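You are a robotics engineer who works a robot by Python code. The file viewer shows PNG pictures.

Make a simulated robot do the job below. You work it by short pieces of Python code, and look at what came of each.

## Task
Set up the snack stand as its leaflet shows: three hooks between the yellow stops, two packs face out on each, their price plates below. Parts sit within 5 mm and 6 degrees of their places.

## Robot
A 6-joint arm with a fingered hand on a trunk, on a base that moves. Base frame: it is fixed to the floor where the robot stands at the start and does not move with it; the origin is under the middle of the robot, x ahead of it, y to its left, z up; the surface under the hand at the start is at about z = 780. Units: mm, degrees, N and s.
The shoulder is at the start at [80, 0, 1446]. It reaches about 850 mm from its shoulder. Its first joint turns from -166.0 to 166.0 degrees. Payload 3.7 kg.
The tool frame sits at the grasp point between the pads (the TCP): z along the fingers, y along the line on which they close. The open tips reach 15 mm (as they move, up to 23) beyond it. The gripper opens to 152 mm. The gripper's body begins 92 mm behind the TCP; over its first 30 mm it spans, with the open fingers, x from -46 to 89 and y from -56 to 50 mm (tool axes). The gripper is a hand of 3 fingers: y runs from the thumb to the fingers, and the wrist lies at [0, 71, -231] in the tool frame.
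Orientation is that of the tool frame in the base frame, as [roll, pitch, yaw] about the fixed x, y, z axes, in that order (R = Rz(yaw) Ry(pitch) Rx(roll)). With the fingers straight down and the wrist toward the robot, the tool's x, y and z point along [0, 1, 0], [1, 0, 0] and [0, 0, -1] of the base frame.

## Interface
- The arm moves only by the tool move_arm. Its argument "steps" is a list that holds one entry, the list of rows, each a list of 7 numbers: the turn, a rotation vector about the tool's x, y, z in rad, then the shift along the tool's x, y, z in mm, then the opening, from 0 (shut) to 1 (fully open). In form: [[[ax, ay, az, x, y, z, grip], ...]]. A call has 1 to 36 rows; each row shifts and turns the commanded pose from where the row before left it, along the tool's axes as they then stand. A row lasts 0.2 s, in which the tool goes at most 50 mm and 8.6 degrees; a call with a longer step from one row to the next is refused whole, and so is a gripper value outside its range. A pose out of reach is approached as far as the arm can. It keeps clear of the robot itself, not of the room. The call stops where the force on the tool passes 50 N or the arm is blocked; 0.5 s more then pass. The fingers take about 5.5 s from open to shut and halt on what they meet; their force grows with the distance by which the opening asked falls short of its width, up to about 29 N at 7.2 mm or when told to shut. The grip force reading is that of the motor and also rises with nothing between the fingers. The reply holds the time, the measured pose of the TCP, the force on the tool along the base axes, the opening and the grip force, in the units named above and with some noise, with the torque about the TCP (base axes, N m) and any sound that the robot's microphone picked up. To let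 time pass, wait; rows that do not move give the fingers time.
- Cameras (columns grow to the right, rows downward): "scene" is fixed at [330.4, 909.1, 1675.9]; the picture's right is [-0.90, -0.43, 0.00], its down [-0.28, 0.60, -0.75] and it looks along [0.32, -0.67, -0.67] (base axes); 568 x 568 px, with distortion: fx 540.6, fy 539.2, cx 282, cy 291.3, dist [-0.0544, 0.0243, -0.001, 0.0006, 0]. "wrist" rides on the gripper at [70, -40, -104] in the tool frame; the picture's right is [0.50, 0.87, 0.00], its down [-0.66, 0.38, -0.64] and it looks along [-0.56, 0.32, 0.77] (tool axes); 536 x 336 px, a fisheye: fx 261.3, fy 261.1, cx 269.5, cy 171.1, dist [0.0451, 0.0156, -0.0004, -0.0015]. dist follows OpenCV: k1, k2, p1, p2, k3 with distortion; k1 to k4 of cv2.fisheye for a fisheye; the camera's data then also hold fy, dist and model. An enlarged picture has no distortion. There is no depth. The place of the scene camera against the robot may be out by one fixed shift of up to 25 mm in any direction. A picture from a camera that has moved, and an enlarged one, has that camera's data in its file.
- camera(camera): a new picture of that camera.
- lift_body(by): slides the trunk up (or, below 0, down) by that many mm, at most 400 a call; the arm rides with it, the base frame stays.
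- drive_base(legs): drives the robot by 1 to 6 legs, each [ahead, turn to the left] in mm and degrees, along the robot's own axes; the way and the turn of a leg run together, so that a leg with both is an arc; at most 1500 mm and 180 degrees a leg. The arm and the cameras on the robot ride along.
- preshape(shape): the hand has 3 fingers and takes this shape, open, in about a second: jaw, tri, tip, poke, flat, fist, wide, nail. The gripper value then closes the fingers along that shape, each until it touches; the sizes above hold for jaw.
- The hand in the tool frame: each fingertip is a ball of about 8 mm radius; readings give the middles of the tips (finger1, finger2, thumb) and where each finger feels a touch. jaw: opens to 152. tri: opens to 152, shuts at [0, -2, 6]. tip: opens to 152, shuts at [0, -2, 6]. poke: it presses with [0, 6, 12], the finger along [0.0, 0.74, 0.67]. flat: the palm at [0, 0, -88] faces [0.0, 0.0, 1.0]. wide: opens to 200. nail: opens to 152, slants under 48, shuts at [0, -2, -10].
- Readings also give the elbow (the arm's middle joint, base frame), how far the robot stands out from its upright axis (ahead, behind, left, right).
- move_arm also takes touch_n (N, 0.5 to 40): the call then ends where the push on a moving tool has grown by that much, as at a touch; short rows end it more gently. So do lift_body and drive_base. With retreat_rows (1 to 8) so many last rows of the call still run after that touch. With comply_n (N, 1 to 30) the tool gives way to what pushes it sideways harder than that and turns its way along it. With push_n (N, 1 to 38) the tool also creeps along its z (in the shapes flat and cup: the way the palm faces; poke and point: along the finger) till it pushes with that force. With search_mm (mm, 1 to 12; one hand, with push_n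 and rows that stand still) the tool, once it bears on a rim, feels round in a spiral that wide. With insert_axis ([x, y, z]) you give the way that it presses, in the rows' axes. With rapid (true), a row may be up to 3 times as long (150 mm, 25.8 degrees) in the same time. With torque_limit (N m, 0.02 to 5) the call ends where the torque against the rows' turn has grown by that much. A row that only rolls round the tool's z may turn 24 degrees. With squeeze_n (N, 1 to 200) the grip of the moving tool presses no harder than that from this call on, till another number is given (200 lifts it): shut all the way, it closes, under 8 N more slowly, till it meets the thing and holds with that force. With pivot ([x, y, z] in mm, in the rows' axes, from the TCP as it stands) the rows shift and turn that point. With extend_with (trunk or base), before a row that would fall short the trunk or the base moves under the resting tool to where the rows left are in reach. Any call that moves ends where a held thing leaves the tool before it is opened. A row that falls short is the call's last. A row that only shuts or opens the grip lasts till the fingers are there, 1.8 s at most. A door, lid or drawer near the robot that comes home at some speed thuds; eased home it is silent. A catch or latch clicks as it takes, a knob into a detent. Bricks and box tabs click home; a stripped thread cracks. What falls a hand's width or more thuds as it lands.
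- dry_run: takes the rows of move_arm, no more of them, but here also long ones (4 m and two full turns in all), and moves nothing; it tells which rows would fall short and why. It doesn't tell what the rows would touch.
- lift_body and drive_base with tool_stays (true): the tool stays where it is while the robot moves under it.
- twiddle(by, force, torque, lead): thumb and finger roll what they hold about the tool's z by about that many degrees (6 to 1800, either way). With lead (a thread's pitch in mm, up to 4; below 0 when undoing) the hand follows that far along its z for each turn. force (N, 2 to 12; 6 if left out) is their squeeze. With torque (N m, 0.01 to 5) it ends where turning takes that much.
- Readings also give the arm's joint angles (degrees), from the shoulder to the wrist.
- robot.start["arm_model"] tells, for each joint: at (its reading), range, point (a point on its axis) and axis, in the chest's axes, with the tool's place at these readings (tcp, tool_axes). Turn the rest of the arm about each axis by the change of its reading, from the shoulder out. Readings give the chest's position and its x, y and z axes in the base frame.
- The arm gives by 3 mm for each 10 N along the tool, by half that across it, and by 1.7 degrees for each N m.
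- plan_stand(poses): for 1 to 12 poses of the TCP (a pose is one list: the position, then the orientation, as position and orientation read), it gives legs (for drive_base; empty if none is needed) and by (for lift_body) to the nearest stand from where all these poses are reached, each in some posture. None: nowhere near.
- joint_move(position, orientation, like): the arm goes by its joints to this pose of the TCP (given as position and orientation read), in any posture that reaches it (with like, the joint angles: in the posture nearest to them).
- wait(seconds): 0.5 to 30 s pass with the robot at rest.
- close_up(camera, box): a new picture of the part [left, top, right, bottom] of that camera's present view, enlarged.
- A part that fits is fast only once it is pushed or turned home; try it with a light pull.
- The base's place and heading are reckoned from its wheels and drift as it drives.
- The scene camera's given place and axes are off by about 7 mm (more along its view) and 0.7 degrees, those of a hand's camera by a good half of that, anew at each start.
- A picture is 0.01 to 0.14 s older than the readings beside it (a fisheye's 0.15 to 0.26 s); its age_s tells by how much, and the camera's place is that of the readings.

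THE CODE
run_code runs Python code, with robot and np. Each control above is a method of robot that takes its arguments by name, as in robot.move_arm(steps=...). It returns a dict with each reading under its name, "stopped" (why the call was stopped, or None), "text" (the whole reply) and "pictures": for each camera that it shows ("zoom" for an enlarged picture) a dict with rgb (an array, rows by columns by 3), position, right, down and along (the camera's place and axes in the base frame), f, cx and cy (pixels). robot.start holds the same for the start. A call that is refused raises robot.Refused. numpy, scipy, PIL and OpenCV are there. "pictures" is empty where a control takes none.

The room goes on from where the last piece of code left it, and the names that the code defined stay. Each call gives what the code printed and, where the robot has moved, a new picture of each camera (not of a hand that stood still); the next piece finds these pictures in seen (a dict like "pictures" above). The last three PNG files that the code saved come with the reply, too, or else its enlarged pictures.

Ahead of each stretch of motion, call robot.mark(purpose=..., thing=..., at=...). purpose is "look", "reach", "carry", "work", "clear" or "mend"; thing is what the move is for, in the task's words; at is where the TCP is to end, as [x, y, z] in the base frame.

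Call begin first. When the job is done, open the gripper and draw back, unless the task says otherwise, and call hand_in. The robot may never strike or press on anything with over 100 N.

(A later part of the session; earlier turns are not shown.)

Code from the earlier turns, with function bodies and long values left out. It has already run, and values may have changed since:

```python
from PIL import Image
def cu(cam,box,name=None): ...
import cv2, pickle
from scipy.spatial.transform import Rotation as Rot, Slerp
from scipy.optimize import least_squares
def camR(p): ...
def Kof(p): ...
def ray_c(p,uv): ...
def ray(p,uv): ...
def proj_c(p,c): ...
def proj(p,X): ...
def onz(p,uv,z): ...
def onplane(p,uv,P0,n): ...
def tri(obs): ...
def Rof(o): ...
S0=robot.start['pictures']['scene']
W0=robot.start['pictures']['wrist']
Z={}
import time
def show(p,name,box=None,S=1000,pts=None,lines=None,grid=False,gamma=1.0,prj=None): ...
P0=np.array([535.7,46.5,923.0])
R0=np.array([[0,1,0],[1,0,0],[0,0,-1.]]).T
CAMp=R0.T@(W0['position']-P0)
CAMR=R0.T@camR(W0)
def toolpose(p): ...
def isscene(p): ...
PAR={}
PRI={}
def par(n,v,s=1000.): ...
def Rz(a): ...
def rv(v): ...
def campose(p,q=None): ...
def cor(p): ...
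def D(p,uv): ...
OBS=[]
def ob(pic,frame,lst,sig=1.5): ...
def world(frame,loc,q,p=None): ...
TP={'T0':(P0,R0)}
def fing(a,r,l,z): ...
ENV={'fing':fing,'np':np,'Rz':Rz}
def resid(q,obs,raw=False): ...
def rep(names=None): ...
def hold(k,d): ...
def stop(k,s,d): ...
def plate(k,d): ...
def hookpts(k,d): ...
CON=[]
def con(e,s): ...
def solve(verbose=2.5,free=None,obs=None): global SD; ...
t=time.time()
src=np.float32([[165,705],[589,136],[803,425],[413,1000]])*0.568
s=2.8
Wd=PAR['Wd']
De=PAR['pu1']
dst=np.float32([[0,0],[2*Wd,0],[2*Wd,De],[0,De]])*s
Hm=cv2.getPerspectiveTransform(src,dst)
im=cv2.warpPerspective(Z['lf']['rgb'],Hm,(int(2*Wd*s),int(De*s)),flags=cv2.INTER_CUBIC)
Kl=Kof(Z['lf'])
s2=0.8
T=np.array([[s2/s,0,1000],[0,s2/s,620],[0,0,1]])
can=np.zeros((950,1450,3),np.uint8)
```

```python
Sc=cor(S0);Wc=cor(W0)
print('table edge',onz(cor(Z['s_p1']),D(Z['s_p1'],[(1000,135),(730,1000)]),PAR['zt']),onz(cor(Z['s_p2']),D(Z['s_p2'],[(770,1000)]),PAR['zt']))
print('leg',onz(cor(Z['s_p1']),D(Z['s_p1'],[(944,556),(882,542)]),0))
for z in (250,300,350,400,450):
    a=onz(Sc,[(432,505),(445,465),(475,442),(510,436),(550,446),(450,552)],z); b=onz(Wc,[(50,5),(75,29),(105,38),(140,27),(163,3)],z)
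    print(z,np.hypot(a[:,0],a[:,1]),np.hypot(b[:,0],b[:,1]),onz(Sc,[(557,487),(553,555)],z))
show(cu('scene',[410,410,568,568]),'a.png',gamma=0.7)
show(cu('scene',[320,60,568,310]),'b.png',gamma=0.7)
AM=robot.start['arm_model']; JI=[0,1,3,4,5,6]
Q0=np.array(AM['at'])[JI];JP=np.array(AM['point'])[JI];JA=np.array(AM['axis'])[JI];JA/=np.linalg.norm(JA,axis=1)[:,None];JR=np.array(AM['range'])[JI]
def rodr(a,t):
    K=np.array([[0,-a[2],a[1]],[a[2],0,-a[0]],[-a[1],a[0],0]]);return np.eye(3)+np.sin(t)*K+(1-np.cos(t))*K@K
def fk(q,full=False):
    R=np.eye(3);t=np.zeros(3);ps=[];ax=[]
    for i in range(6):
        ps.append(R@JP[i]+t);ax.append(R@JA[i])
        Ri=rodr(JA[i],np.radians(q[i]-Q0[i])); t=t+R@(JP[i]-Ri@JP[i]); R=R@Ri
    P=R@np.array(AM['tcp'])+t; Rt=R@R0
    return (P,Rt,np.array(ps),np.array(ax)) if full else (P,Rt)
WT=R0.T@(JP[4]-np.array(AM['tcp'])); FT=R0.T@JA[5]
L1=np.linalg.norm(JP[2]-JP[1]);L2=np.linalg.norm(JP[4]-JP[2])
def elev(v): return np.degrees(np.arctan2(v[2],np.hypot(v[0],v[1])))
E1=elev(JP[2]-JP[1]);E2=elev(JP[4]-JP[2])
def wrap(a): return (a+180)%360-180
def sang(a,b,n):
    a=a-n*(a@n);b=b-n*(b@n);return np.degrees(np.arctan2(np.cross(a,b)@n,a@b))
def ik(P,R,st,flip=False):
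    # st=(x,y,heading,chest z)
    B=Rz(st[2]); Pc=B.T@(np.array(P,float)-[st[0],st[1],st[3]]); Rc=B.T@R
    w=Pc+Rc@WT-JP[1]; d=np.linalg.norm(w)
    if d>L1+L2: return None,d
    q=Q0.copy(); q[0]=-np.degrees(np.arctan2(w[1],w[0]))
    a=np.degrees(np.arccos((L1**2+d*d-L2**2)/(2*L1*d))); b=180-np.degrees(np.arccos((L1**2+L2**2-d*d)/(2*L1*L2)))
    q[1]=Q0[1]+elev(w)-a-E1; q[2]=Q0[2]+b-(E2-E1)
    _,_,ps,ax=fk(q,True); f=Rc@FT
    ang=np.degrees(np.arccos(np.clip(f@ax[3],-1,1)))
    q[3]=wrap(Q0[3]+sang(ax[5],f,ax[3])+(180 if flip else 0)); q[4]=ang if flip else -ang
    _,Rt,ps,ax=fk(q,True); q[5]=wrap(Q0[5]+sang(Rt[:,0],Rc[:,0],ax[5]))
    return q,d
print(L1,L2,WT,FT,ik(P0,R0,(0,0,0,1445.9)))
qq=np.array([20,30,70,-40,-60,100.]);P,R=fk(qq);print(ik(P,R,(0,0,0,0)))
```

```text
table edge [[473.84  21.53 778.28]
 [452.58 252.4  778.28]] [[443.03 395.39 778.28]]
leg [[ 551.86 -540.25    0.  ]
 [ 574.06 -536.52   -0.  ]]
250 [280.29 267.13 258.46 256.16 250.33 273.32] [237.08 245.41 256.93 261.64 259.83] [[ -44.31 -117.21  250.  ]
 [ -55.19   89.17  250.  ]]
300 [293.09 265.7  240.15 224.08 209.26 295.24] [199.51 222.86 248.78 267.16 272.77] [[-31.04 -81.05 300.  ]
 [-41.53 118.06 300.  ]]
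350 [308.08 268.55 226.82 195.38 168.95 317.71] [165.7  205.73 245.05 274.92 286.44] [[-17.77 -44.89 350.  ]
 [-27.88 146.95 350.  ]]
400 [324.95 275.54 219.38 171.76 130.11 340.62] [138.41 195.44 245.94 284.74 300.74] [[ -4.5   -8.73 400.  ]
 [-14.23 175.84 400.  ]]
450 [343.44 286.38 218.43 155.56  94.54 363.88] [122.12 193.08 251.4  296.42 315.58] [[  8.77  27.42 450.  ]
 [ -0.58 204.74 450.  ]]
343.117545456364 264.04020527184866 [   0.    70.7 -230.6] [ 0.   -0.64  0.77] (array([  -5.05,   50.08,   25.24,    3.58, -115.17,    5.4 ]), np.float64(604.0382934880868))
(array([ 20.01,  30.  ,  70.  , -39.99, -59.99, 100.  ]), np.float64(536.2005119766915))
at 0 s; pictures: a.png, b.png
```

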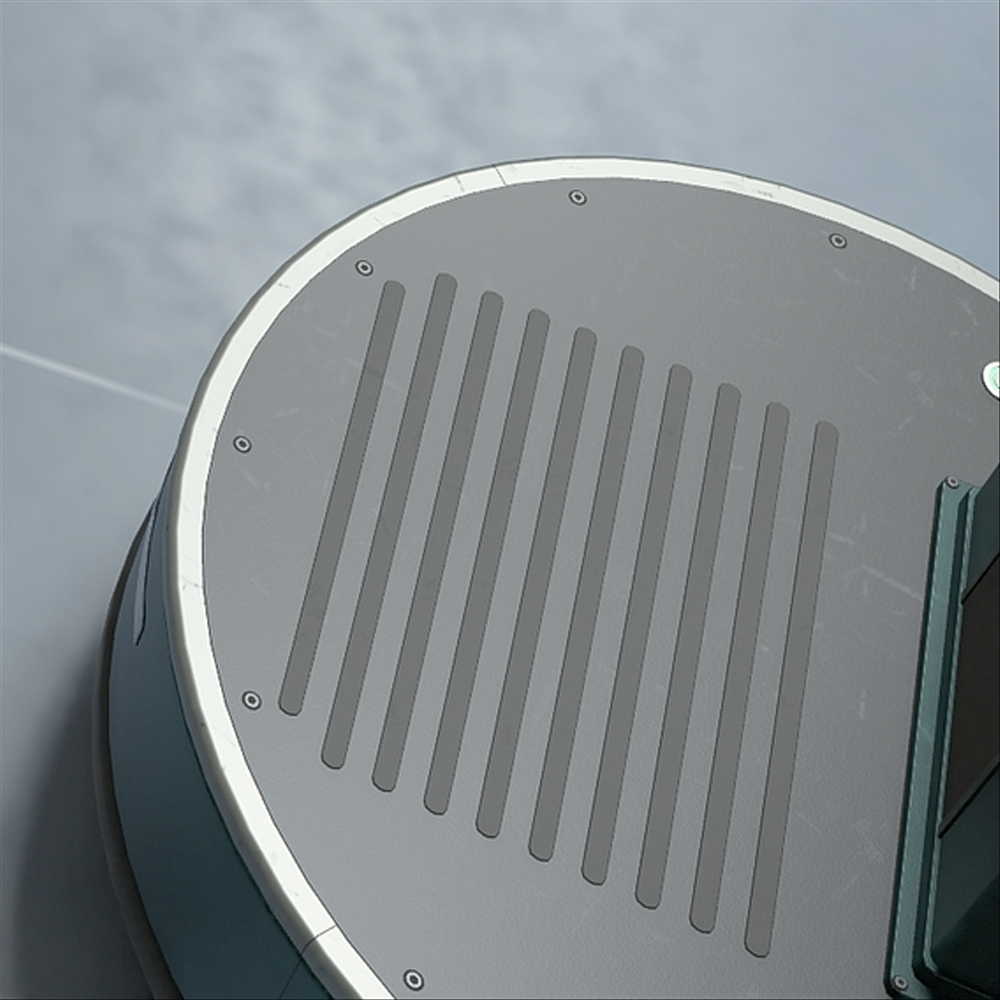

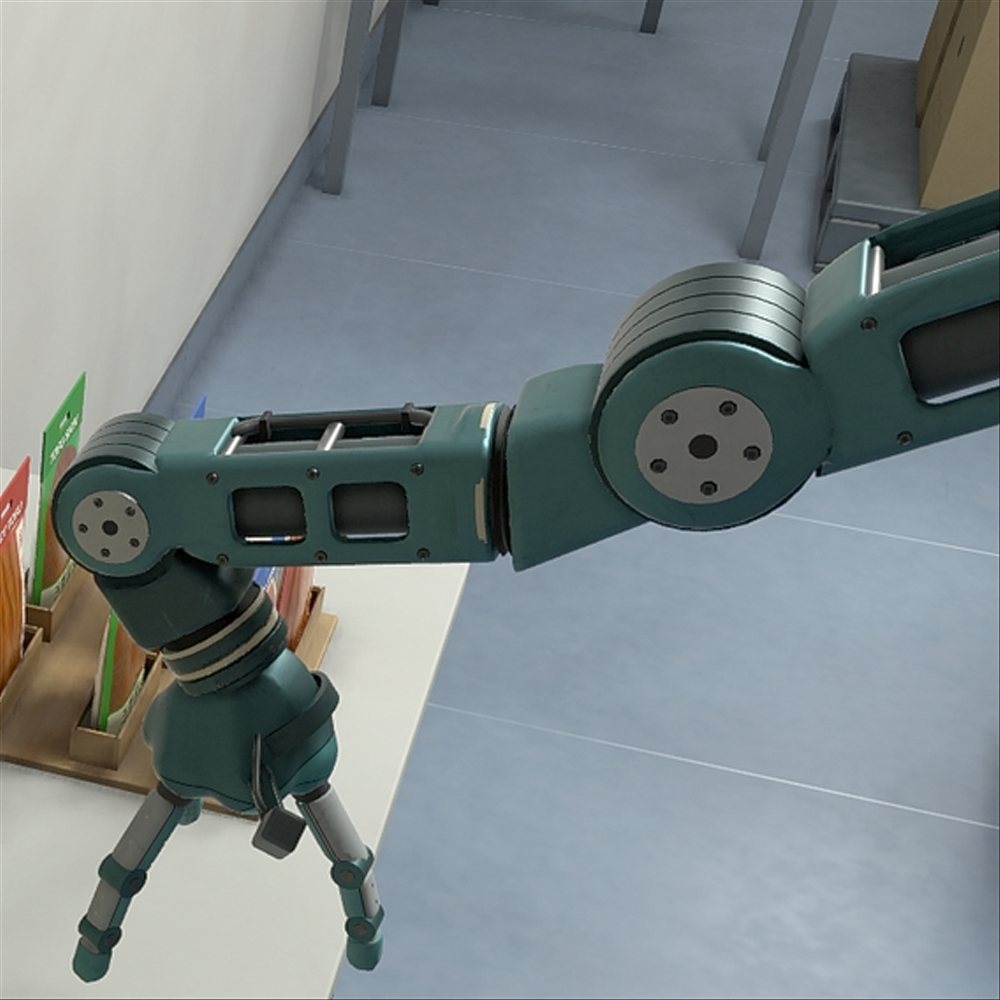

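```python
def W_(fr,*loc): return world(fr,loc,PAR)
def Rx(a): return rodr(np.array([1.,0,0]),np.radians(a))
def Ry(a): return rodr(np.array([0,1.,0]),np.radians(a))
def Rh(phi,lean=0,yaw=None,tilt=0):
    # lean>0: hand body leans to the right (-v)
    return Rz(PAR['Sa'] if yaw is None else yaw)@Ry(-tilt)@Rx(lean)@Rz(phi)@R0
hp=PAR['hp']
def showik(n,P,R,st):
    q,d=ik(P,R,st); print(f'  {n:8s}',np.round(P),None if q is None else np.round(q),round(d), '' if q is None else 'margin %d'%np.min(np.minimum(q-JR[:,0],JR[:,1]-q)))
for st in [(250,0,0,1260),(280,30,12,1260)]:
  for phi,lean in [(150,0),(150,20),(-90,0),(-90,20),(-150,0),(90,20)]:
    print(st,phi,lean)
    for k,v in (('k3',-hp),('k2',0),('k1',hp)):
        showik(k,W_('K',-54,PAR[k],40),Rh(phi,lean),st); showik('place',W_('S',104,v,228),Rh(phi,lean),st)
```

```text
(250, 0, 0, 1260) 150 0
  k3       [647. 390. 818.] [ -59.   36.   71.  -40.  -99. -105.] 534 margin 15
  place    [ 843.  -49. 1006.] [   2.   45.   99.  -15. -106. -166.] 450 margin 5
  k2       [641. 460. 818.] [-63.  50.  43. -40. -91. -93.] 588 margin 23
  place    [ 832.   79. 1006.] [ -14.   46.   98.  -25. -109. -157.] 452 margin 6
  k1       [635. 529. 818.] None 644 
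  place    [ 821.  207. 1006.] [ -29.   50.   87.  -33. -108. -145.] 489 margin 7
(250, 0, 0, 1260) 150 20
  k3       [647. 390. 818.] [ -53.   25.   90.  -26.  -93. -103.] 478 margin 22
  place    [ 843.  -49. 1006.] [  12.   47.   94.    8. -108. -156.] 467 margin 7
  k2       [641. 460. 818.] [-58.  34.  74. -28. -89. -95.] 527 margin 26
  place    [ 832.   79. 1006.] [  -4.   45.  100.   -2. -111. -146.] 446 margin 4
  k1       [635. 529. 818.] [-63.  47.  49. -30. -80. -85.] 579 margin 35
  place    [ 821.  207. 1006.] [ -20.   47.   95.  -11. -109. -136.] 462 margin 5
(250, 0, 0, 1260) -90 0
  k3       [647. 390. 818.] [-45.  30.  83.  30. -85. 135.] 501 margin 30
  place    [ 843.  -49. 1006.] [  13.   57.   71.   52. -129.  106.] 533 margin -13
  k2       [641. 460. 818.] [-51.  39.  66.  27. -76. 136.] 545 margin 35
  place    [ 832.   79. 1006.] [  -1.   53.   80.   51. -124.  119.] 508 margin -8
  k1       [635. 529. 818.] [-56.  52.  39.  28. -61. 134.] 593 margin 36
  place    [ 821.  207. 1006.] [ -15.   54.   78.   44. -115.  126.] 516 margin 0
(250, 0, 0, 1260) -90 20
  k3       [647. 390. 818.] [-37.  21.  90.  49. -75. 125.] 481 margin 39
  place    [ 843.  -49. 1006.] [  20.   59.   58.   70. -124.  104.] 563 margin -8
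  k2       [641. 460. 818.] [-44.  28.  78.  47. -67. 126.] 516 margin 46
  place    [ 832.   79. 1006.] [   7.   51.   76.   71. -116.  119.] 522 margin -1
  k1       [635. 529. 818.] [-50.  37.  61.  46. -57. 124.] 557 margin 47
  place    [ 821.  207. 1006.] [  -7.   49.   80.   65. -107.  125.] 511 margin 8
(250, 0, 0, 1260) -150 0
  k3       [647. 390. 818.] [ -54.   26.   89.  -12.  -77. -163.] 484 margin 9
  place    [ 843.  -49. 1006.] [  11.   47.   95.   29. -109.  152.] 464 margin 6
  k2       [641. 460. 818.] [ -59.   36.   71.  -16.  -70. -156.] 533 margin 16
  place    [ 832.   79. 1006.] [  -5.   45.  100.   20. -108.  163.] 446 margin 7
  k1       [635. 529. 818.] [ -63.   50.   44.  -21.  -59. -146.] 587 margin 25
  place    [ 821.  207. 1006.] [ -21.   47.   94.    9. -102.  171.] 465 margin 0
(250, 0, 0, 1260) 90 20
  k3       [647. 390. 818.] [ -50.   37.   71.  -16. -122.  -52.] 533 margin -6
  place    [ 843.  -49. 1006.] [   7.   55.   77.  -24. -126. -117.] 517 margin -10
  k2       [641. 460. 818.] [ -55.   49.   47.  -14. -112.  -43.] 581 margin 3
  place    [ 832.   79. 1006.] [  -8.   54.   81.  -28. -132. -106.] 508 margin -17
  k1       [635. 529. 818.] None 633 
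  place    [ 821.  207. 1006.] [ -22.   57.   73.  -27. -133.  -91.] 530 margin -17
(280, 30, 12, 1260) 150 0
  k3       [647. 390. 818.] [ -47.   27.   88.  -42. -105. -111.] 485 margin 9
  place    [ 843.  -49. 1006.] [  21.   43.  105.  -11. -109. -171.] 426 margin 1
  k2       [641. 460. 818.] [ -52.   37.   69.  -41. -102. -102.] 538 margin 13
  place    [ 832.   79. 1006.] [   3.   42.  108.  -23. -113. -162.] 415 margin 1
  k1       [635. 529. 818.] [-55.  53.  38. -40. -92. -88.] 594 margin 22
  place    [ 821.  207. 1006.] [ -14.   45.  101.  -33. -114. -151.] 443 margin 1
(280, 30, 12, 1260) 150 20
  k3       [647. 390. 818.] [ -40.   17.  104.  -26.  -97. -106.] 430 margin 17
  place    [ 843.  -49. 1006.] [  31.   45.   98.   12. -111. -160.] 452 margin 4
  k2       [641. 460. 818.] [-46.  25.  91. -28. -95. -98.] 477 margin 19
  place    [ 832.   79. 1006.] [  14.   42.  108.    2. -115. -150.] 418 margin 0
  k1       [635. 529. 818.] [-51.  35.  73. -30. -90. -90.] 529 margin 24
  place    [ 821.  207. 1006.] [  -3.   42.  107.   -9. -115. -140.] 421 margin 0
(280, 30, 12, 1260) -90 0
  k3       [647. 390. 818.] [-31.  21.  98.  30. -91. 136.] 454 margin 23
  place    [ 843.  -49. 1006.] [  31.   54.   77.   55. -134.  106.] 518 margin -19
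  k2       [641. 460. 818.] [-38.  29.  85.  27. -84. 139.] 495 margin 31
  place    [ 832.   79. 1006.] [  17.   49.   89.   56. -130.  121.] 482 margin -15
  k1       [635. 529. 818.] [-43.  38.  67.  25. -74. 141.] 542 margin 31
  place    [ 821.  207. 1006.] [   1.   49.   90.   49. -122.  130.] 478 margin -7
(280, 30, 12, 1260) -90 20
  k3       [647. 390. 818.] [-21.  12. 102.  50. -80. 126.] 439 margin 34
  place    [ 843.  -49. 1006.] [  38.   57.   62.   73. -129.  104.] 555 margin -13
  k2       [641. 460. 818.] [-30.  19.  93.  46. -72. 129.] 470 margin 42
  place    [ 832.   79. 1006.] [  25.   48.   83.   76. -122.  121.] 502 margin -6
  k1       [635. 529. 818.] [-37.  26.  80.  43. -64. 130.] 510 margin 41
  place    [ 821.  207. 1006.] [  10.   44.   90.   69. -112.  130.] 479 margin 2
(280, 30, 12, 1260) -150 0
  k3       [647. 390. 818.] [ -41.   18.  103.  -12.  -82. -164.] 436 margin 7
  place    [ 843.  -49. 1006.] [  30.   45.   99.   34. -113.  150.] 448 margin 1
  k2       [641. 460. 818.] [ -47.   26.   89.  -16.  -78. -158.] 484 margin 14
  place    [ 832.   79. 1006.] [  13.   42.  108.   24. -113.  161.] 416 margin 1
  k1       [635. 529. 818.] [ -52.   37.   70.  -19.  -71. -151.] 536 margin 21
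  place    [ 821.  207. 1006.] [  -5.   42.  106.   12. -110.  170.] 423 margin 1
(280, 30, 12, 1260) 90 20
  k3       [647. 390. 818.] [ -37.   28.   89.  -18. -129.  -56.] 484 margin -14
  place    [ 843.  -49. 1006.] [  25.   53.   84.  -24. -128. -124.] 497 margin -12
  k2       [641. 460. 818.] [ -43.   37.   72.  -15. -124.  -47.] 531 margin -8
  place    [ 832.   79. 1006.] [  10.   50.   91.  -30. -136. -115.] 475 margin -21
  k1       [635. 529. 818.] [ -47.   49.   47.  -12. -113.  -39.] 582 margin 2
  place    [ 821.  207. 1006.] [  -6.   51.   87.  -31. -139. -100.] 487 margin -24
at 0 s; pictures: none, as the robot has not moved
```

```python
for st in [(260,0,0,1380)]:
  for phi in [120,180,240,60]:
    print(st,phi)
    for u in (-95,95):
        for v in (-40,-165): showik('pack',W_('Q',u,v,180),Rh(phi),st)
    for v in (-hp,0,hp):
        showik('pre',W_('S',60,v,230),Rh(phi),st);showik('hang',W_('S',129,v,230),Rh(phi),st)
    for v in (-104,104): showik('plate',W_('P',0,v,55),Rh(phi),st)
    for v in (-hp,hp): showik('holder',W_('S',15,v,60),Rh(phi),st)
```

```text
(260, 0, 0, 1380) 120
  pack     [ 599. -238.  958.] [  39.    5.  126.  -10.  -92. -168.] 342 margin 3
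  pack     [ 609. -363.  958.] [  53.   19.  105.   -1.  -85. -178.] 426 margin -6
  pack     [ 788. -223.  958.] [  22.   28.   90.  -21.  -84. -151.] 480 margin 21
  pack     [ 798. -347.  958.] [  35.   41.   67.  -14.  -70. -159.] 543 margin 12
  pre      [ 799.  -53. 1008.] [  -1.   29.  101.  -33. -102. -139.] 442 margin 12
  hang     [ 867.  -47. 1008.] [  -1.   39.   81.  -33.  -94. -134.] 507 margin 20
  pre      [ 788.   76. 1008.] [ -18.   30.   98.  -41. -110. -127.] 452 margin 5
  hang     [ 857.   81. 1008.] [ -16.   41.   78.  -38. -101. -122.] 516 margin 14
  pre      [ 777.  204. 1008.] [ -33.   37.   85.  -44. -113. -113.] 496 margin 1
  hang     [ 846.  209. 1008.] [ -30.   49.   62.  -41. -102. -107.] 555 margin 12
  plate    [533. 148. 833.] [ -53.   -7.  110.  -41. -112.  -84.] 407 margin 2
  plate    [515. 355. 833.] [ -72.   24.   69.  -35. -116.  -62.] 538 margin 0
  holder   [754. -56. 838.] [  -0.   13.   88.  -33.  -78. -124.] 486 margin 37
  holder   [732. 200. 838.] [-36.  24.  70. -40. -94. -92.] 536 margin 20
(260, 0, 0, 1380) 180
  pack     [ 599. -238.  958.] [  52.    9.  121.   34. -103.  139.] 363 margin 12
  pack     [ 609. -363.  958.] [  62.   25.   96.   37. -100.  127.] 460 margin 15
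  pack     [ 788. -223.  958.] [ 31.  29.  89.  22. -84. 149.] 481 margin 23
  pack     [ 798. -347.  958.] [ 42.  44.  60.  29. -76. 133.] 559 margin 38
  pre      [ 799.  -53. 1008.] [  9.  25. 108.   9. -94. 170.] 417 margin 1
  hang     [ 867.  -47. 1008.] [  7.  35.  89.   7. -85. 171.] 481 margin 1
  pre      [ 788.   76. 1008.] [ -10.   24.  110.   -4.  -94. -176.] 409 margin -3
  hang     [ 857.   81. 1008.] [ -10.   34.   92.   -3.  -85. -176.] 474 margin -4
  pre      [ 777.  204. 1008.] [ -28.   29.  102.  -15.  -92. -162.] 440 margin 9
  hang     [ 846.  209. 1008.] [ -25.   38.   83.  -13.  -83. -163.] 501 margin 9
  plate    [533. 148. 833.] [ -49.  -19.  120.  -28.  -73. -134.] 368 margin 26
  plate    [515. 355. 833.] [ -73.   11.   89.  -37.  -84. -113.] 483 margin 30
  holder   [754. -56. 838.] [ 10.   9.  94.  11. -64. 164.] 468 margin 8
  holder   [732. 200. 838.] [ -31.   13.   87.  -18.  -65. -151.] 488 margin 20
(260, 0, 0, 1380) 240
  pack     [ 599. -238.  958.] [  53.   19.  106.   51. -133.   96.] 425 margin -17
  pack     [ 609. -363.  958.] [  61.   37.   74.   42. -129.   76.] 525 margin -13
  pack     [ 788. -223.  958.] [  34.   40.   68.   42. -109.   95.] 542 margin 5
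  pack     [ 798. -347.  958.] None 624 
  pre      [ 799.  -53. 1008.] [  15.   33.   94.   43. -112.  122.] 466 margin 3
  hang     [ 867.  -47. 1008.] [  13.   43.   73.   40. -102.  116.] 529 margin 12
  pre      [ 788.   76. 1008.] [  -2.   29.  101.   37. -106.  135.] 441 margin 9
  hang     [ 857.   81. 1008.] [ -2.  39.  81.  35. -97. 129.] 507 margin 17
  pre      [ 777.  204. 1008.] [-19.  31.  98.  28. -97. 145.] 453 margin 17
  hang     [ 846.  209. 1008.] [-17.  41.  77.  28. -89. 139.] 517 margin 25
  plate    [533. 148. 833.] [-27. -19. 121.  25. -70. 140.] 365 margin 26
  plate    [515. 355. 833.] [-63.   5.  98.   1. -62. 179.] 454 margin -6
  holder   [754. -56. 838.] [ 17.  18.  80.  40. -91. 101.] 509 margin 23
  holder   [732. 200. 838.] [-21.  15.  84.  28. -71. 133.] 497 margin 38
(260, 0, 0, 1380) 60
  pack     [ 599. -238.  958.] [  31.   13.  115.  -45. -115. -120.] 388 margin 0
  pack     [ 609. -363.  958.] [  45.   26.   95.  -38. -101. -124.] 464 margin 13
  pack     [ 788. -223.  958.] [  18.   40.   69.  -42. -108.  -97.] 539 margin 6
  pack     [ 798. -347.  958.] [ 30.  56.  35. -40. -88. -95.] 596 margin 27
  pre      [ 799.  -53. 1008.] [  -1.   40.   80.  -48. -129.  -92.] 509 margin -14
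  hang     [ 867.  -47. 1008.] [  -2.   54.   51.  -41. -118.  -79.] 576 margin -3
  pre      [ 788.   76. 1008.] [ -16.   41.   77.  -45. -138.  -78.] 518 margin -22
  hang     [ 857.   81. 1008.] [ -15.   56.   46.  -37. -124.  -65.] 583 margin -9
  pre      [ 777.  204. 1008.] [ -30.   49.   61.  -34. -139.  -55.] 557 margin -24
  hang     [ 846.  209. 1008.] None 618 
  plate    [533. 148. 833.] [ -44.    2.  101.  -21. -139.  -33.] 441 margin -23
  plate    [515. 355. 833.] [ -64.   31.   57.   -1. -128.   -1.] 564 margin -13
  holder   [754. -56. 838.] [  -1.   26.   67.  -38. -109.  -71.] 542 margin 5
  holder   [732. 200. 838.] [ -32.   39.   43.  -23. -116.  -37.] 588 margin 0
at 0 s; pictures: none, as the robot has not moved
```

```python
def ikm(P,R,S):
    # vectorised margins; S: n x 3 shoulder positions
    w=P+R@WT-S; d=np.linalg.norm(w,axis=1); dd=np.minimum(d,L1+L2-1e-6); az=np.arctan2(w[:,1],w[:,0]); el=np.arcsin(w[:,2]/d)
    a=np.arccos((L1**2+dd*dd-L2**2)/(2*L1*dd)); b=np.pi-np.arccos((L1**2+L2**2-dd*dd)/(2*L1*L2))
    e=el-a+b+np.radians(elev(JA[3])-E2); F=np.c_[np.cos(e)*np.cos(az),np.cos(e)*np.sin(az),np.sin(e)]; f=R@FT
    j6=np.degrees(np.arccos(F@f)); n=np.cross(F,f); n/=np.linalg.norm(n,axis=1)[:,None]
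    j7=np.degrees(np.arctan2(np.cross(n,R[:,0])@f,n@R[:,0])); j7=np.where(j7>0,j7-360,j7)
    j4=Q0[2]+np.degrees(b)-(E2-E1)
    return np.min([115-j6,172+j7,147-j4,(604-d)/2.5],axis=0)
res=[]
XS=np.arange(250,381,10);YS=np.arange(-120,61,20);ZS=np.arange(1180,1471,20)
S=np.array([[x,y,z] for x in XS for y in YS for z in ZS],float);sh=(len(XS),len(YS),len(ZS))
def best(fn,leans): 
    A=np.array([np.min([ikm(P,R,S) for P,R in fn(l)],axis=0) for l in leans]); return A.max(0).reshape(sh),np.array(leans)[A.argmax(0)].reshape(sh)
HK=[best(lambda l:[(W_('K',-54,PAR[k],40),Rh(150,l)),(W_('K',-54,PAR[k],100),Rh(150,l)),(W_('S',104,v,228),Rh(150,l)),(W_('S',80,v,270),Rh(150,l))],ls) for k,v,ls in (('k3',-hp,[0,5,10]),('k2',0,[0,10,20,25]),('k1',hp,[0,10,20,25,30]))]
def pk(u,v,side,hv,first):
    t=12 if first else 0
    return lambda l:[(W_('Q',u,v+side*28,180),Rh(120,l)),(W_('Q',u,v+side*28,260),Rh(120,l)),(W_('S',50,hv+side*28,240),Rh(120,l,tilt=t)),(W_('S',129 if first else 105,hv+side*28,232),Rh(120,l,tilt=t))]
ls=[-15,-10,0,10]
PK=[best(pk(*a),ls) for a in [(-95,-65,1,-hp,1),(-95,-190,-1,hp,1),(0,-65,1,0,1),(0,-190,1,-hp,0),(95,-65,-1,hp,0),(95,-190,1,0,0)]]
PL=[best(lambda l:[(W_('P',0,pv,55),Rh(120,l)),(W_('P',0,pv,115),Rh(120,l)),(W_('S',15,v,60),Rh(120,l)),(W_('S',15,v,110),Rh(120,l))],[0,10,20]) for pv,v in((-104,hp),(0,-hp),(104,0))]
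print(YS)
for nm,G in (('hooks',HK),('packs',PK),('plates',PL)):
    M=np.min([g[0] for g in G],axis=0); print(nm)
    for i,x in enumerate(XS): print(x,' '.join(f'{M[i,j].max():5.1f}@{ZS[M[i,j].argmax()]}' for j in range(len(YS))))
```

```text
[-120 -100  -80  -60  -40  -20    0   20   40   60]
hooks
250 -24.8@1180 -18.1@1180 -11.5@1180  -4.9@1180   1.5@1180   4.6@1200   6.8@1240   9.8@1260   8.5@1300   6.9@1320
260 -22.8@1180 -16.1@1180  -9.4@1180  -2.8@1180   1.6@1200   4.2@1220   6.1@1260   8.8@1280   8.3@1300   6.7@1260
270 -20.9@1180 -14.1@1180  -7.4@1180  -0.7@1180   1.4@1220   4.2@1240   6.1@1260   8.4@1280   8.2@1320   6.5@1280
280 -19.0@1180 -12.2@1180  -5.4@1180  -0.9@1200   0.8@1240   4.3@1260   6.6@1280   9.1@1300   8.0@1320   6.4@1280
290 -17.2@1180 -10.3@1180  -4.0@1180  -1.1@1220   0.7@1240   3.1@1280   5.7@1300   7.8@1320   7.8@1340   6.2@1300
300 -15.4@1180  -8.5@1180  -4.2@1200  -1.8@1240   1.1@1260   3.3@1280   5.7@1300   8.4@1320   7.6@1340   6.0@1300
310 -13.7@1180  -7.2@1180  -4.2@1220  -2.5@1240   0.6@1280   3.5@1300   5.8@1320   7.7@1340   7.4@1360   5.8@1320
320 -12.0@1180  -7.3@1200  -4.9@1240  -2.0@1260   0.2@1280   2.6@1300   5.3@1320   8.3@1340   7.2@1360   5.6@1320
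330 -10.4@1180  -7.5@1220  -5.3@1240  -2.4@1280   0.7@1300   3.3@1320   5.4@1340   6.9@1360   7.0@1380   5.3@1340
340 -10.8@1200  -8.2@1220  -4.8@1260  -2.7@1280  -0.2@1300   2.5@1320   5.4@1340   8.5@1360   6.8@1360   5.1@1340
350 -11.2@1200  -8.3@1240  -5.9@1280  -2.6@1300   0.2@1320   2.6@1340   4.4@1360   7.3@1360   6.6@1360   4.9@1340
360 -11.5@1220  -8.2@1260  -5.4@1280  -2.9@1300  -0.2@1320   2.8@1340   5.9@1360   7.2@1380   6.3@1380   4.6@1360
370 -11.1@1240  -8.8@1260  -6.3@1300  -3.3@1320  -0.7@1340   1.5@1340   4.8@1360   8.0@1380   6.1@1380   4.4@1360
380 -11.6@1240  -8.5@1280  -5.4@1300  -2.6@1320   0.4@1340   2.7@1360   4.3@1380   7.1@1380   5.9@1380   4.2@1360
packs
250  -8.0@1260  -4.4@1280  -1.2@1300   1.6@1320   1.4@1320   0.0@1320  -1.2@1300  -2.5@1300  -3.7@1280  -4.9@1260
260  -4.9@1280  -1.4@1300   1.5@1320   1.9@1360   0.6@1320  -0.7@1320  -2.0@1300  -2.9@1420  -4.5@1280  -5.7@1260
270  -2.6@1300   1.2@1320   2.5@1360   1.2@1340  -0.1@1320  -1.4@1320  -2.5@1440  -3.1@1440  -5.1@1420  -6.2@1420
280  -0.5@1320   3.0@1340   1.9@1400   0.5@1340  -0.8@1320  -2.2@1320  -2.9@1460  -3.4@1460  -5.5@1440  -6.7@1440
290   1.4@1360   2.4@1380   1.1@1340  -0.3@1340  -1.6@1320  -2.5@1460  -3.1@1460  -4.5@1460  -5.9@1460  -7.2@1460
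300   3.1@1380   1.7@1420   0.3@1340  -1.1@1340  -2.3@1460  -3.6@1460  -4.3@1460  -5.7@1460  -7.1@1460  -8.4@1460
310   2.4@1400   0.9@1340  -0.5@1340  -1.9@1340  -3.1@1320  -3.9@1460  -5.4@1460  -6.7@1300  -8.1@1300  -9.1@1280
320   1.6@1440   0.1@1360  -1.3@1340  -2.6@1460  -3.4@1460  -5.0@1460  -6.5@1320  -7.5@1300  -8.8@1300  -9.8@1280
330   0.7@1380  -0.8@1360  -2.1@1340  -3.5@1340  -4.6@1460  -5.9@1320  -7.2@1320  -8.3@1300  -9.5@1300 -10.4@1280
340  -0.2@1380  -1.7@1360  -3.0@1340  -4.0@1460  -5.7@1340  -6.7@1320  -8.0@1320  -9.0@1300 -10.2@1300 -11.1@1280
350  -1.3@1400  -2.3@1460  -3.2@1460  -5.2@1460  -6.5@1340  -7.5@1320  -8.8@1320  -9.8@1300 -10.9@1300 -11.8@1280
360  -2.3@1400  -3.5@1460  -4.4@1460  -6.0@1340  -7.4@1340  -8.3@1320  -9.5@1320 -10.5@1300 -11.7@1300 -12.5@1280
370  -2.6@1460  -3.5@1460  -5.7@1460  -7.0@1340  -8.2@1340  -9.1@1320 -10.3@1320 -11.2@1300 -12.4@1300 -13.2@1280
380  -3.7@1440  -4.8@1460  -7.0@1460  -8.2@1360  -9.1@1340  -9.9@1320 -11.1@1320 -11.9@1300 -13.1@1300 -13.9@1280
plates
250  -0.8@1340   2.1@1360   2.8@1360   5.1@1380   5.8@1380   6.7@1400   9.2@1400   9.3@1400   8.1@1400   6.4@1400
260   1.3@1360   2.2@1360   4.7@1380   5.1@1380   6.9@1400   8.8@1400   9.0@1400   8.4@1400   8.2@1420   9.1@1420
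270   1.2@1360   4.1@1380   4.5@1380   6.8@1400   7.9@1400   8.1@1420  10.6@1420  11.2@1420   9.8@1420   8.3@1420
280   3.1@1380   4.1@1380   6.3@1400   7.1@1400   8.2@1420  11.0@1420  10.9@1420  10.4@1420  10.1@1420  10.7@1440
290   3.4@1380   5.5@1400   6.4@1400   7.9@1420  10.0@1420  10.3@1420  11.6@1440  12.6@1440  11.0@1440  10.2@1440
300   4.4@1400   6.0@1400   7.3@1420   9.1@1420   9.2@1420  11.8@1440  12.9@1440  12.4@1440  12.3@1440  12.2@1440
310   5.6@1400   6.4@1420   8.5@1420   8.5@1440  11.7@1440  12.6@1440  12.0@1440  13.2@1460  11.7@1460  12.2@1460
320   4.8@1400   8.0@1420   7.8@1440  11.2@1440  11.5@1440  12.0@1460  14.6@1460  14.7@1460  14.5@1460  12.7@1460
330   5.5@1420   7.1@1420  10.4@1440  10.5@1440  11.7@1460  14.6@1460  14.2@1460  13.8@1460  13.7@1460  13.8@1460
340   6.5@1420   7.6@1440   9.8@1440  11.1@1460  13.8@1460  14.1@1460  13.4@1460  13.0@1460  12.9@1460  13.0@1460
350   6.1@1420   8.6@1440   9.2@1460  12.8@1460  13.0@1460  13.3@1460  12.6@1460  12.2@1460  12.1@1460  12.2@1460
360   5.3@1420   8.5@1440  10.0@1460  12.0@1460  12.2@1460  12.4@1460  11.8@1460  11.4@1460  11.3@1460  11.4@1460
370   4.4@1420   7.7@1440  10.8@1460  11.2@1460  11.4@1460  11.6@1460  11.0@1460  10.6@1460  10.5@1460  10.6@1460
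380   5.0@1440   6.9@1440  10.4@1460  10.4@1460  10.6@1460  10.9@1460  10.2@1460   9.8@1460   9.7@1460   9.8@1460
at 0 s; pictures: none, as the robot has not moved
```

```python
ST=[0,0,0,1445.9]; CMD=[P0.copy(),R0.copy(),1.0]; LAST=robot.start; LOG=[]
def rows_of(path,start=None):
    P,R=(start or CMD)[:2]; rows=[]
    for Pn,Rn,g in path:
        rows.append([*map(float,Rot.from_matrix(R.T@Rn).as_rotvec()),*map(float,R.T@(Pn-P)),float(g)]);P,R=Pn,Rn
    return rows
def check(path,st=None,pr=True):
    st=st or ST; mm=1e9;qs=[]
    for P,R,g in path:
        q,d=ik(P,R,st)
        if q is None: print('UNREACH',P,d); return -1
        qs.append(q); mm=min(mm,np.min(np.minimum(q-JR[:,0],JR[:,1]-q)))
    qs=np.array(qs); rw=np.array(rows_of(path))
    if pr: print('rows',len(path),'margin %.1f'%mm,'qend',qs[-1].round(),'maxdq',np.abs(np.diff(qs,axis=0)).max().round(1) if len(qs)>1 else 0,'maxstep %.1f mm %.1f deg'%(np.linalg.norm(rw[:,3:6],axis=1).max(),np.degrees(np.linalg.norm(rw[:,:3],axis=1).max())))
    return mm
def ease(n):
    t=np.arange(1,n+1)/n; return t*t*(3-2*t)
def now():
    return toolpose(robot.camera(camera='wrist')['pictures']['wrist'])
def status(r,full=False):
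    global LAST,PM,RM
    LAST=r
    PM,RM=toolpose(r['pictures']['wrist']) if 'wrist' in r.get('pictures',{}) else now()
    LOG.append(({k:v for k,v in r.items() if k!='pictures'},PM,RM,[np.copy(c) for c in CMD]))
    skip=('position','orientation','elbow','stands out','chest axes','shape','chest position')
    print(' | '.join(l for l in r['text'].split('\n') if full or not l.startswith(skip)))
    print('  TCP',PM,'err',PM-CMD[0],'rot err',np.degrees(Rot.from_matrix(RM@CMD[1].T).as_rotvec()))
def run(path,**kw):
    assert check(path)>-0.5
    r=robot.move_arm(steps=[rows_of(path)],**kw); CMD[:]=[path[-1][0].copy(),path[-1][1].copy(),path[-1][2]]; status(r)
    if r['stopped']: print('STOPPED',r['stopped']); CMD[0]=PM.copy();CMD[1]=RM.copy()
    return r
def mark(p,t,at): robot.mark(purpose=p,thing=t,at=[float(round(a,1)) for a in at])
STh=(223.9,19.6,10,1325.9)
Ppre=W_('K',-54,PAR['k3']-3.4,33.5+60);Rpre=Rh(150,0)
qe,d=ik(Ppre,Rpre,STh);print(qe,d)
path=[]
for s in ease(27):
    P,R=fk(Q0+(qe-Q0)*s); path.append((P+[0,0,1445.9],R,28/152))
check(path); print(np.array([p[0] for p in path])[::3])
r=robot.dry_run(steps=[rows_of(path)]);print(r['text']); print(path[-1][0]+np.array([[73,42,6],[-73,42,6],[0,-84,6]])@path[-1][1].T)
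```

```text
[ -43.81   32.95   74.21  -39.41  -96.28 -109.32] 525.4831662027179
rows 27 margin -0.1 qend [ -44.   33.   74.  -39.  -96. -109.] maxdq 6.4 maxstep 17.8 mm 8.4 deg
[[536.44  47.84 922.94]
 [545.59  66.76 922.64]
 [557.66 104.72 924.6 ]
 [561.92 154.78 930.95]
 [552.38 205.53 941.12]
 [532.1  245.78 953.35]
 [509.75 270.79 966.62]
 [492.42 283.03 979.76]
 [482.75 287.64 989.49]]
every row is in reach
fingertips at the last pose, as now bent (base frame): [[404.0, 253.0, 986.0], [489.0, 372.0, 986.0], [550.0, 240.0, 986.0]]
[[404.43 252.97 985.72]
 [488.65 372.22 985.73]
 [549.46 239.91 985.73]]
at 0 s; pictures: scene, wrist
```

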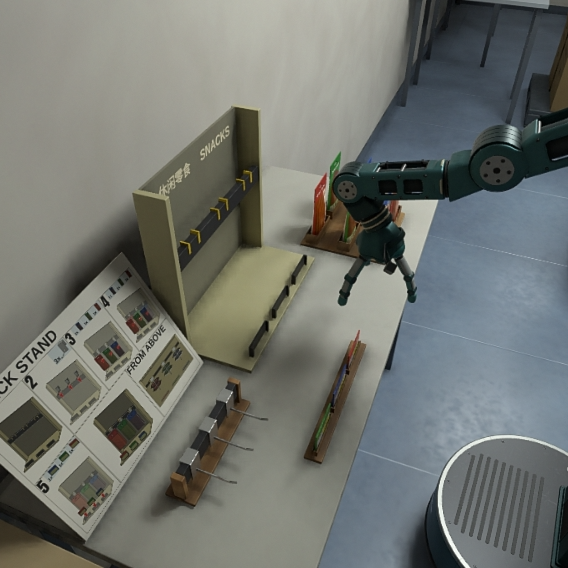

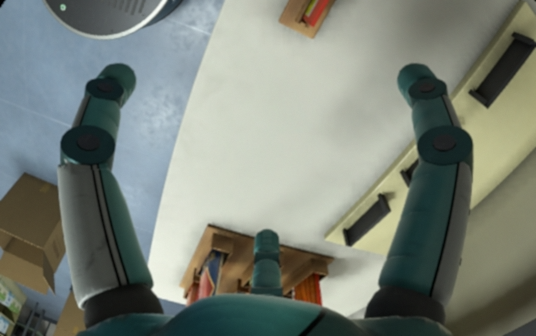

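```python
mark('reach','first hook',path[-1][0])
r=run(path); print(r['text'])
```

```text
rows 27 margin -0.1 qend [ -44.   33.   74.  -39.  -96. -109.] maxdq 6.4 maxstep 17.8 mm 8.4 deg
time_s: 5.8 | force: [-0.1, -0.8, 0.1] | wrist_torque: [-0.02, 0.0, 0.0] | grip_width: 29.0 | grasp_force: 0.0 | fingertips: [[18.6, 11.1, 6.3], [-19.0, 11.2, 5.3], [-0.1, -22.4, 6.2]] | joint angles: [-43.9, 32.9, 0.0, 74.3, -39.5, -96.1, -109.2] | joints allow a turn about the tool's z of: [40.0, -60.0] | trunk travel left (down, up): [-806.0, 34.0] | robot x, y, heading: [-0.4, -1.5, 0.1]
  TCP [481.3  291.67 990.5 ] err [ 0.45  3.3  -1.22] rot err [-0.01 -0.13  0.15]
time_s: 5.8
position: [480.3, 288.8, 992.0]
orientation: [-179.8, 0.1, -125.0]
force: [-0.1, -0.8, 0.1]
wrist_torque: [-0.02, 0.0, 0.0]
grip_width: 29.0
grasp_force: 0.0
shape: jaw
fingertips: [[18.6, 11.1, 6.3], [-19.0, 11.2, 5.3], [-0.1, -22.4, 6.2]]
joint angles: [-43.9, 32.9, 0.0, 74.3, -39.5, -96.1, -109.2]
elbow: [233.8, 150.1, 1178.5]
joints allow a turn about the tool's z of: [40.0, -60.0]
trunk travel left (down, up): [-806.0, 34.0]
robot x, y, heading: [-0.4, -1.5, 0.1]
stands out: [541.0, 268.0, 390.0, 304.0]
chest position: [0.5, 1.1, 1444.8]
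chest axes: [[1.0, 0.0, 0.0], [0.0, 1.0, -0.0001], [0.0, 0.0001, 1.0]]
at 6 s; pictures: scene, wrist
```

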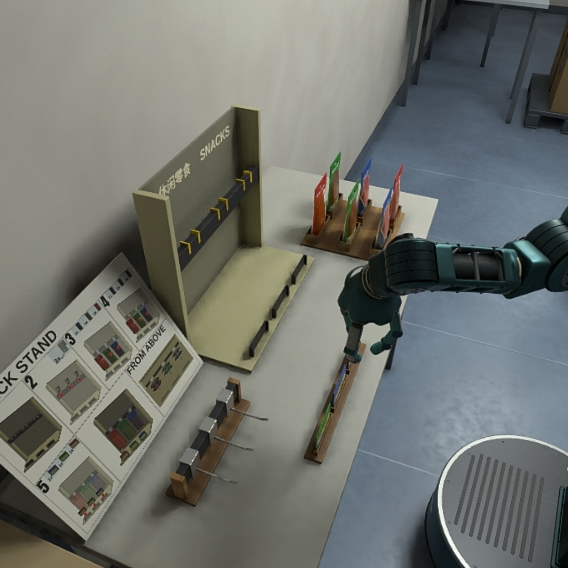

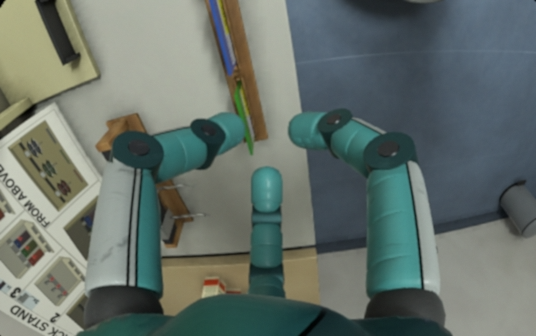

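```python
CAMp=np.array([70,-40.4,-104.]); c40,s40=np.cos(np.radians(40)),np.sin(np.radians(40))
CAMR=np.array([[.5,.8660254,0],[-.8660254*c40,.5*c40,-s40],[-.8660254*s40,.5*s40,c40]]).T
def setpose(p,P,R,view):
    p['raw']=(p['position'].copy(),camR(p)); Rc=R@CAMR; p.update(position=P+R@CAMp,right=Rc[:,0],down=Rc[:,1],along=Rc[:,2],view=view); p.pop('_R',None)
for k in ['w0a','w0b','w0c','w0d','w0e','w0f']: setpose(Z[k],P0,R0,'T0')
def newview(name,P=None,R=None,sp=0.5,sr=0.1):
    global VIEW
    VIEW=name
    TP[name]=(CMD[0].copy() if P is None else P,CMD[1].copy() if R is None else R)
    for a in 'xyz': par(f'{name}_{a}',0,sp)
    for a in 'abc': par(f'{name}_{a}',0,sr)
def wz(key,box):
    p=cu('wrist',box); setpose(p,*TP[VIEW],VIEW); Z[key]=p; return p
def sz(key,box):
    Z[key]=cu('scene',box); return Z[key]
newview('T0',P0,R0);newview('T1')
show(sz('s_q1',[295,150,390,245]),'a.png',gamma=0.7);show(sz('s_q2',[325,150,425,268]),'b.png',gamma=0.7);show(sz('hand1',[322,275,417,370]),'c.png',gamma=0.6)
```

```text
at 6 s; pictures: a.png, b.png, c.png
```

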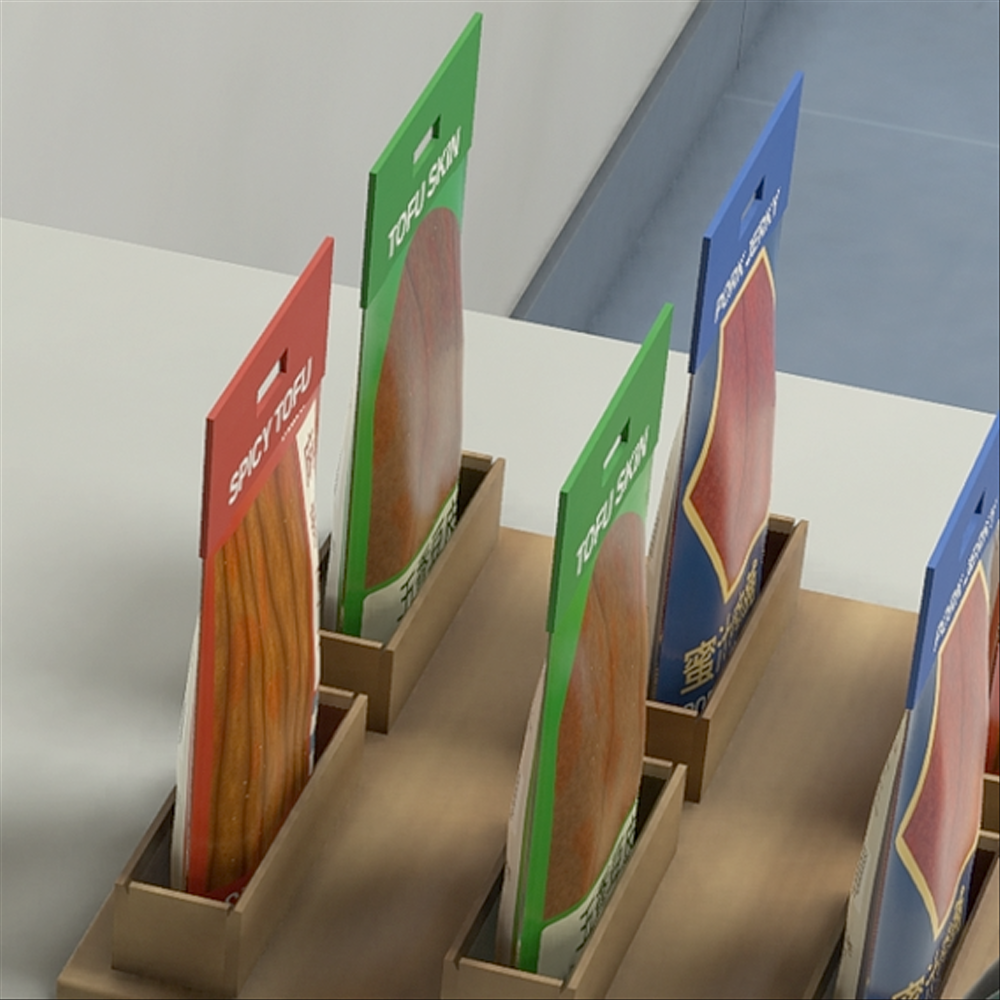

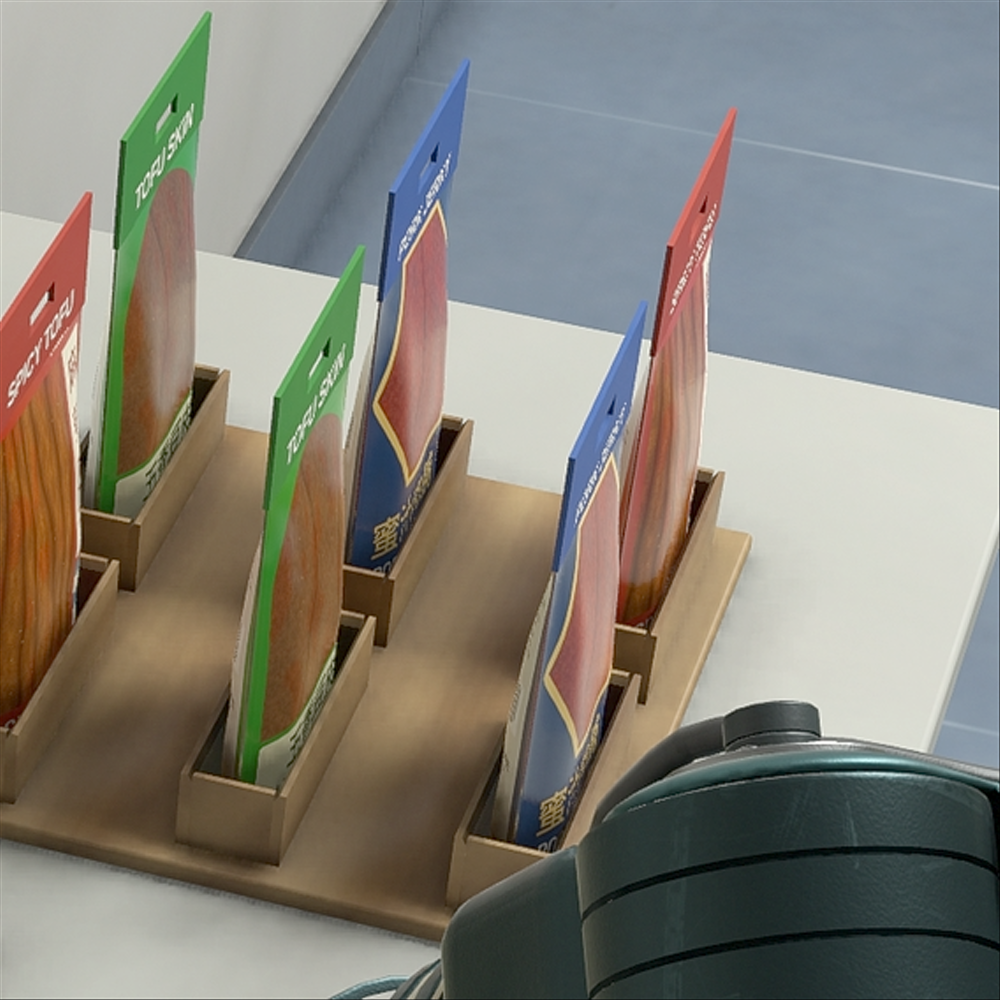

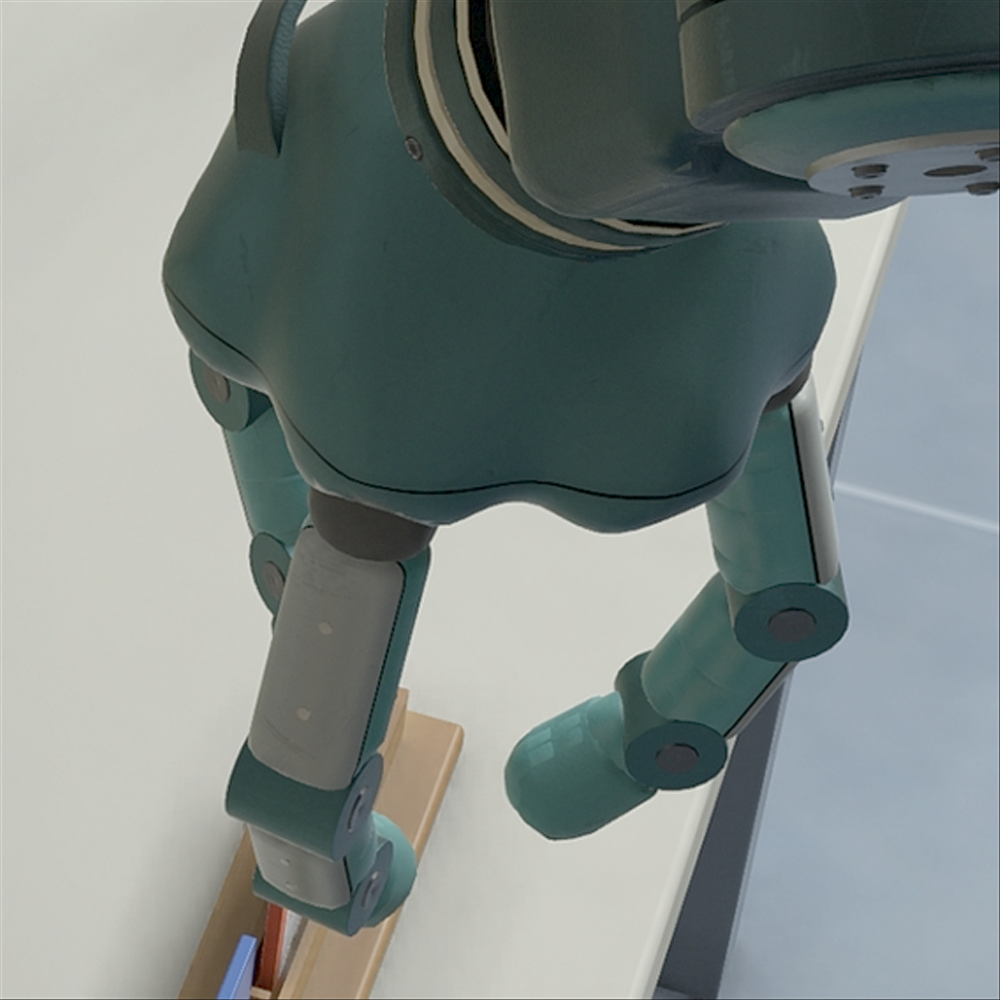

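```python
show(wz('w1a',[185,55,305,175]),'a.png',gamma=0.8);show(wz('w1b',[95,110,225,250]),'b.png',gamma=0.8);show(wz('w1c',[20,0,120,100]),'c.png',gamma=0.6)
wz('w1d',[280,80,420,200])
```

```text
at 6 s; pictures: a.png, b.png, c.png
```

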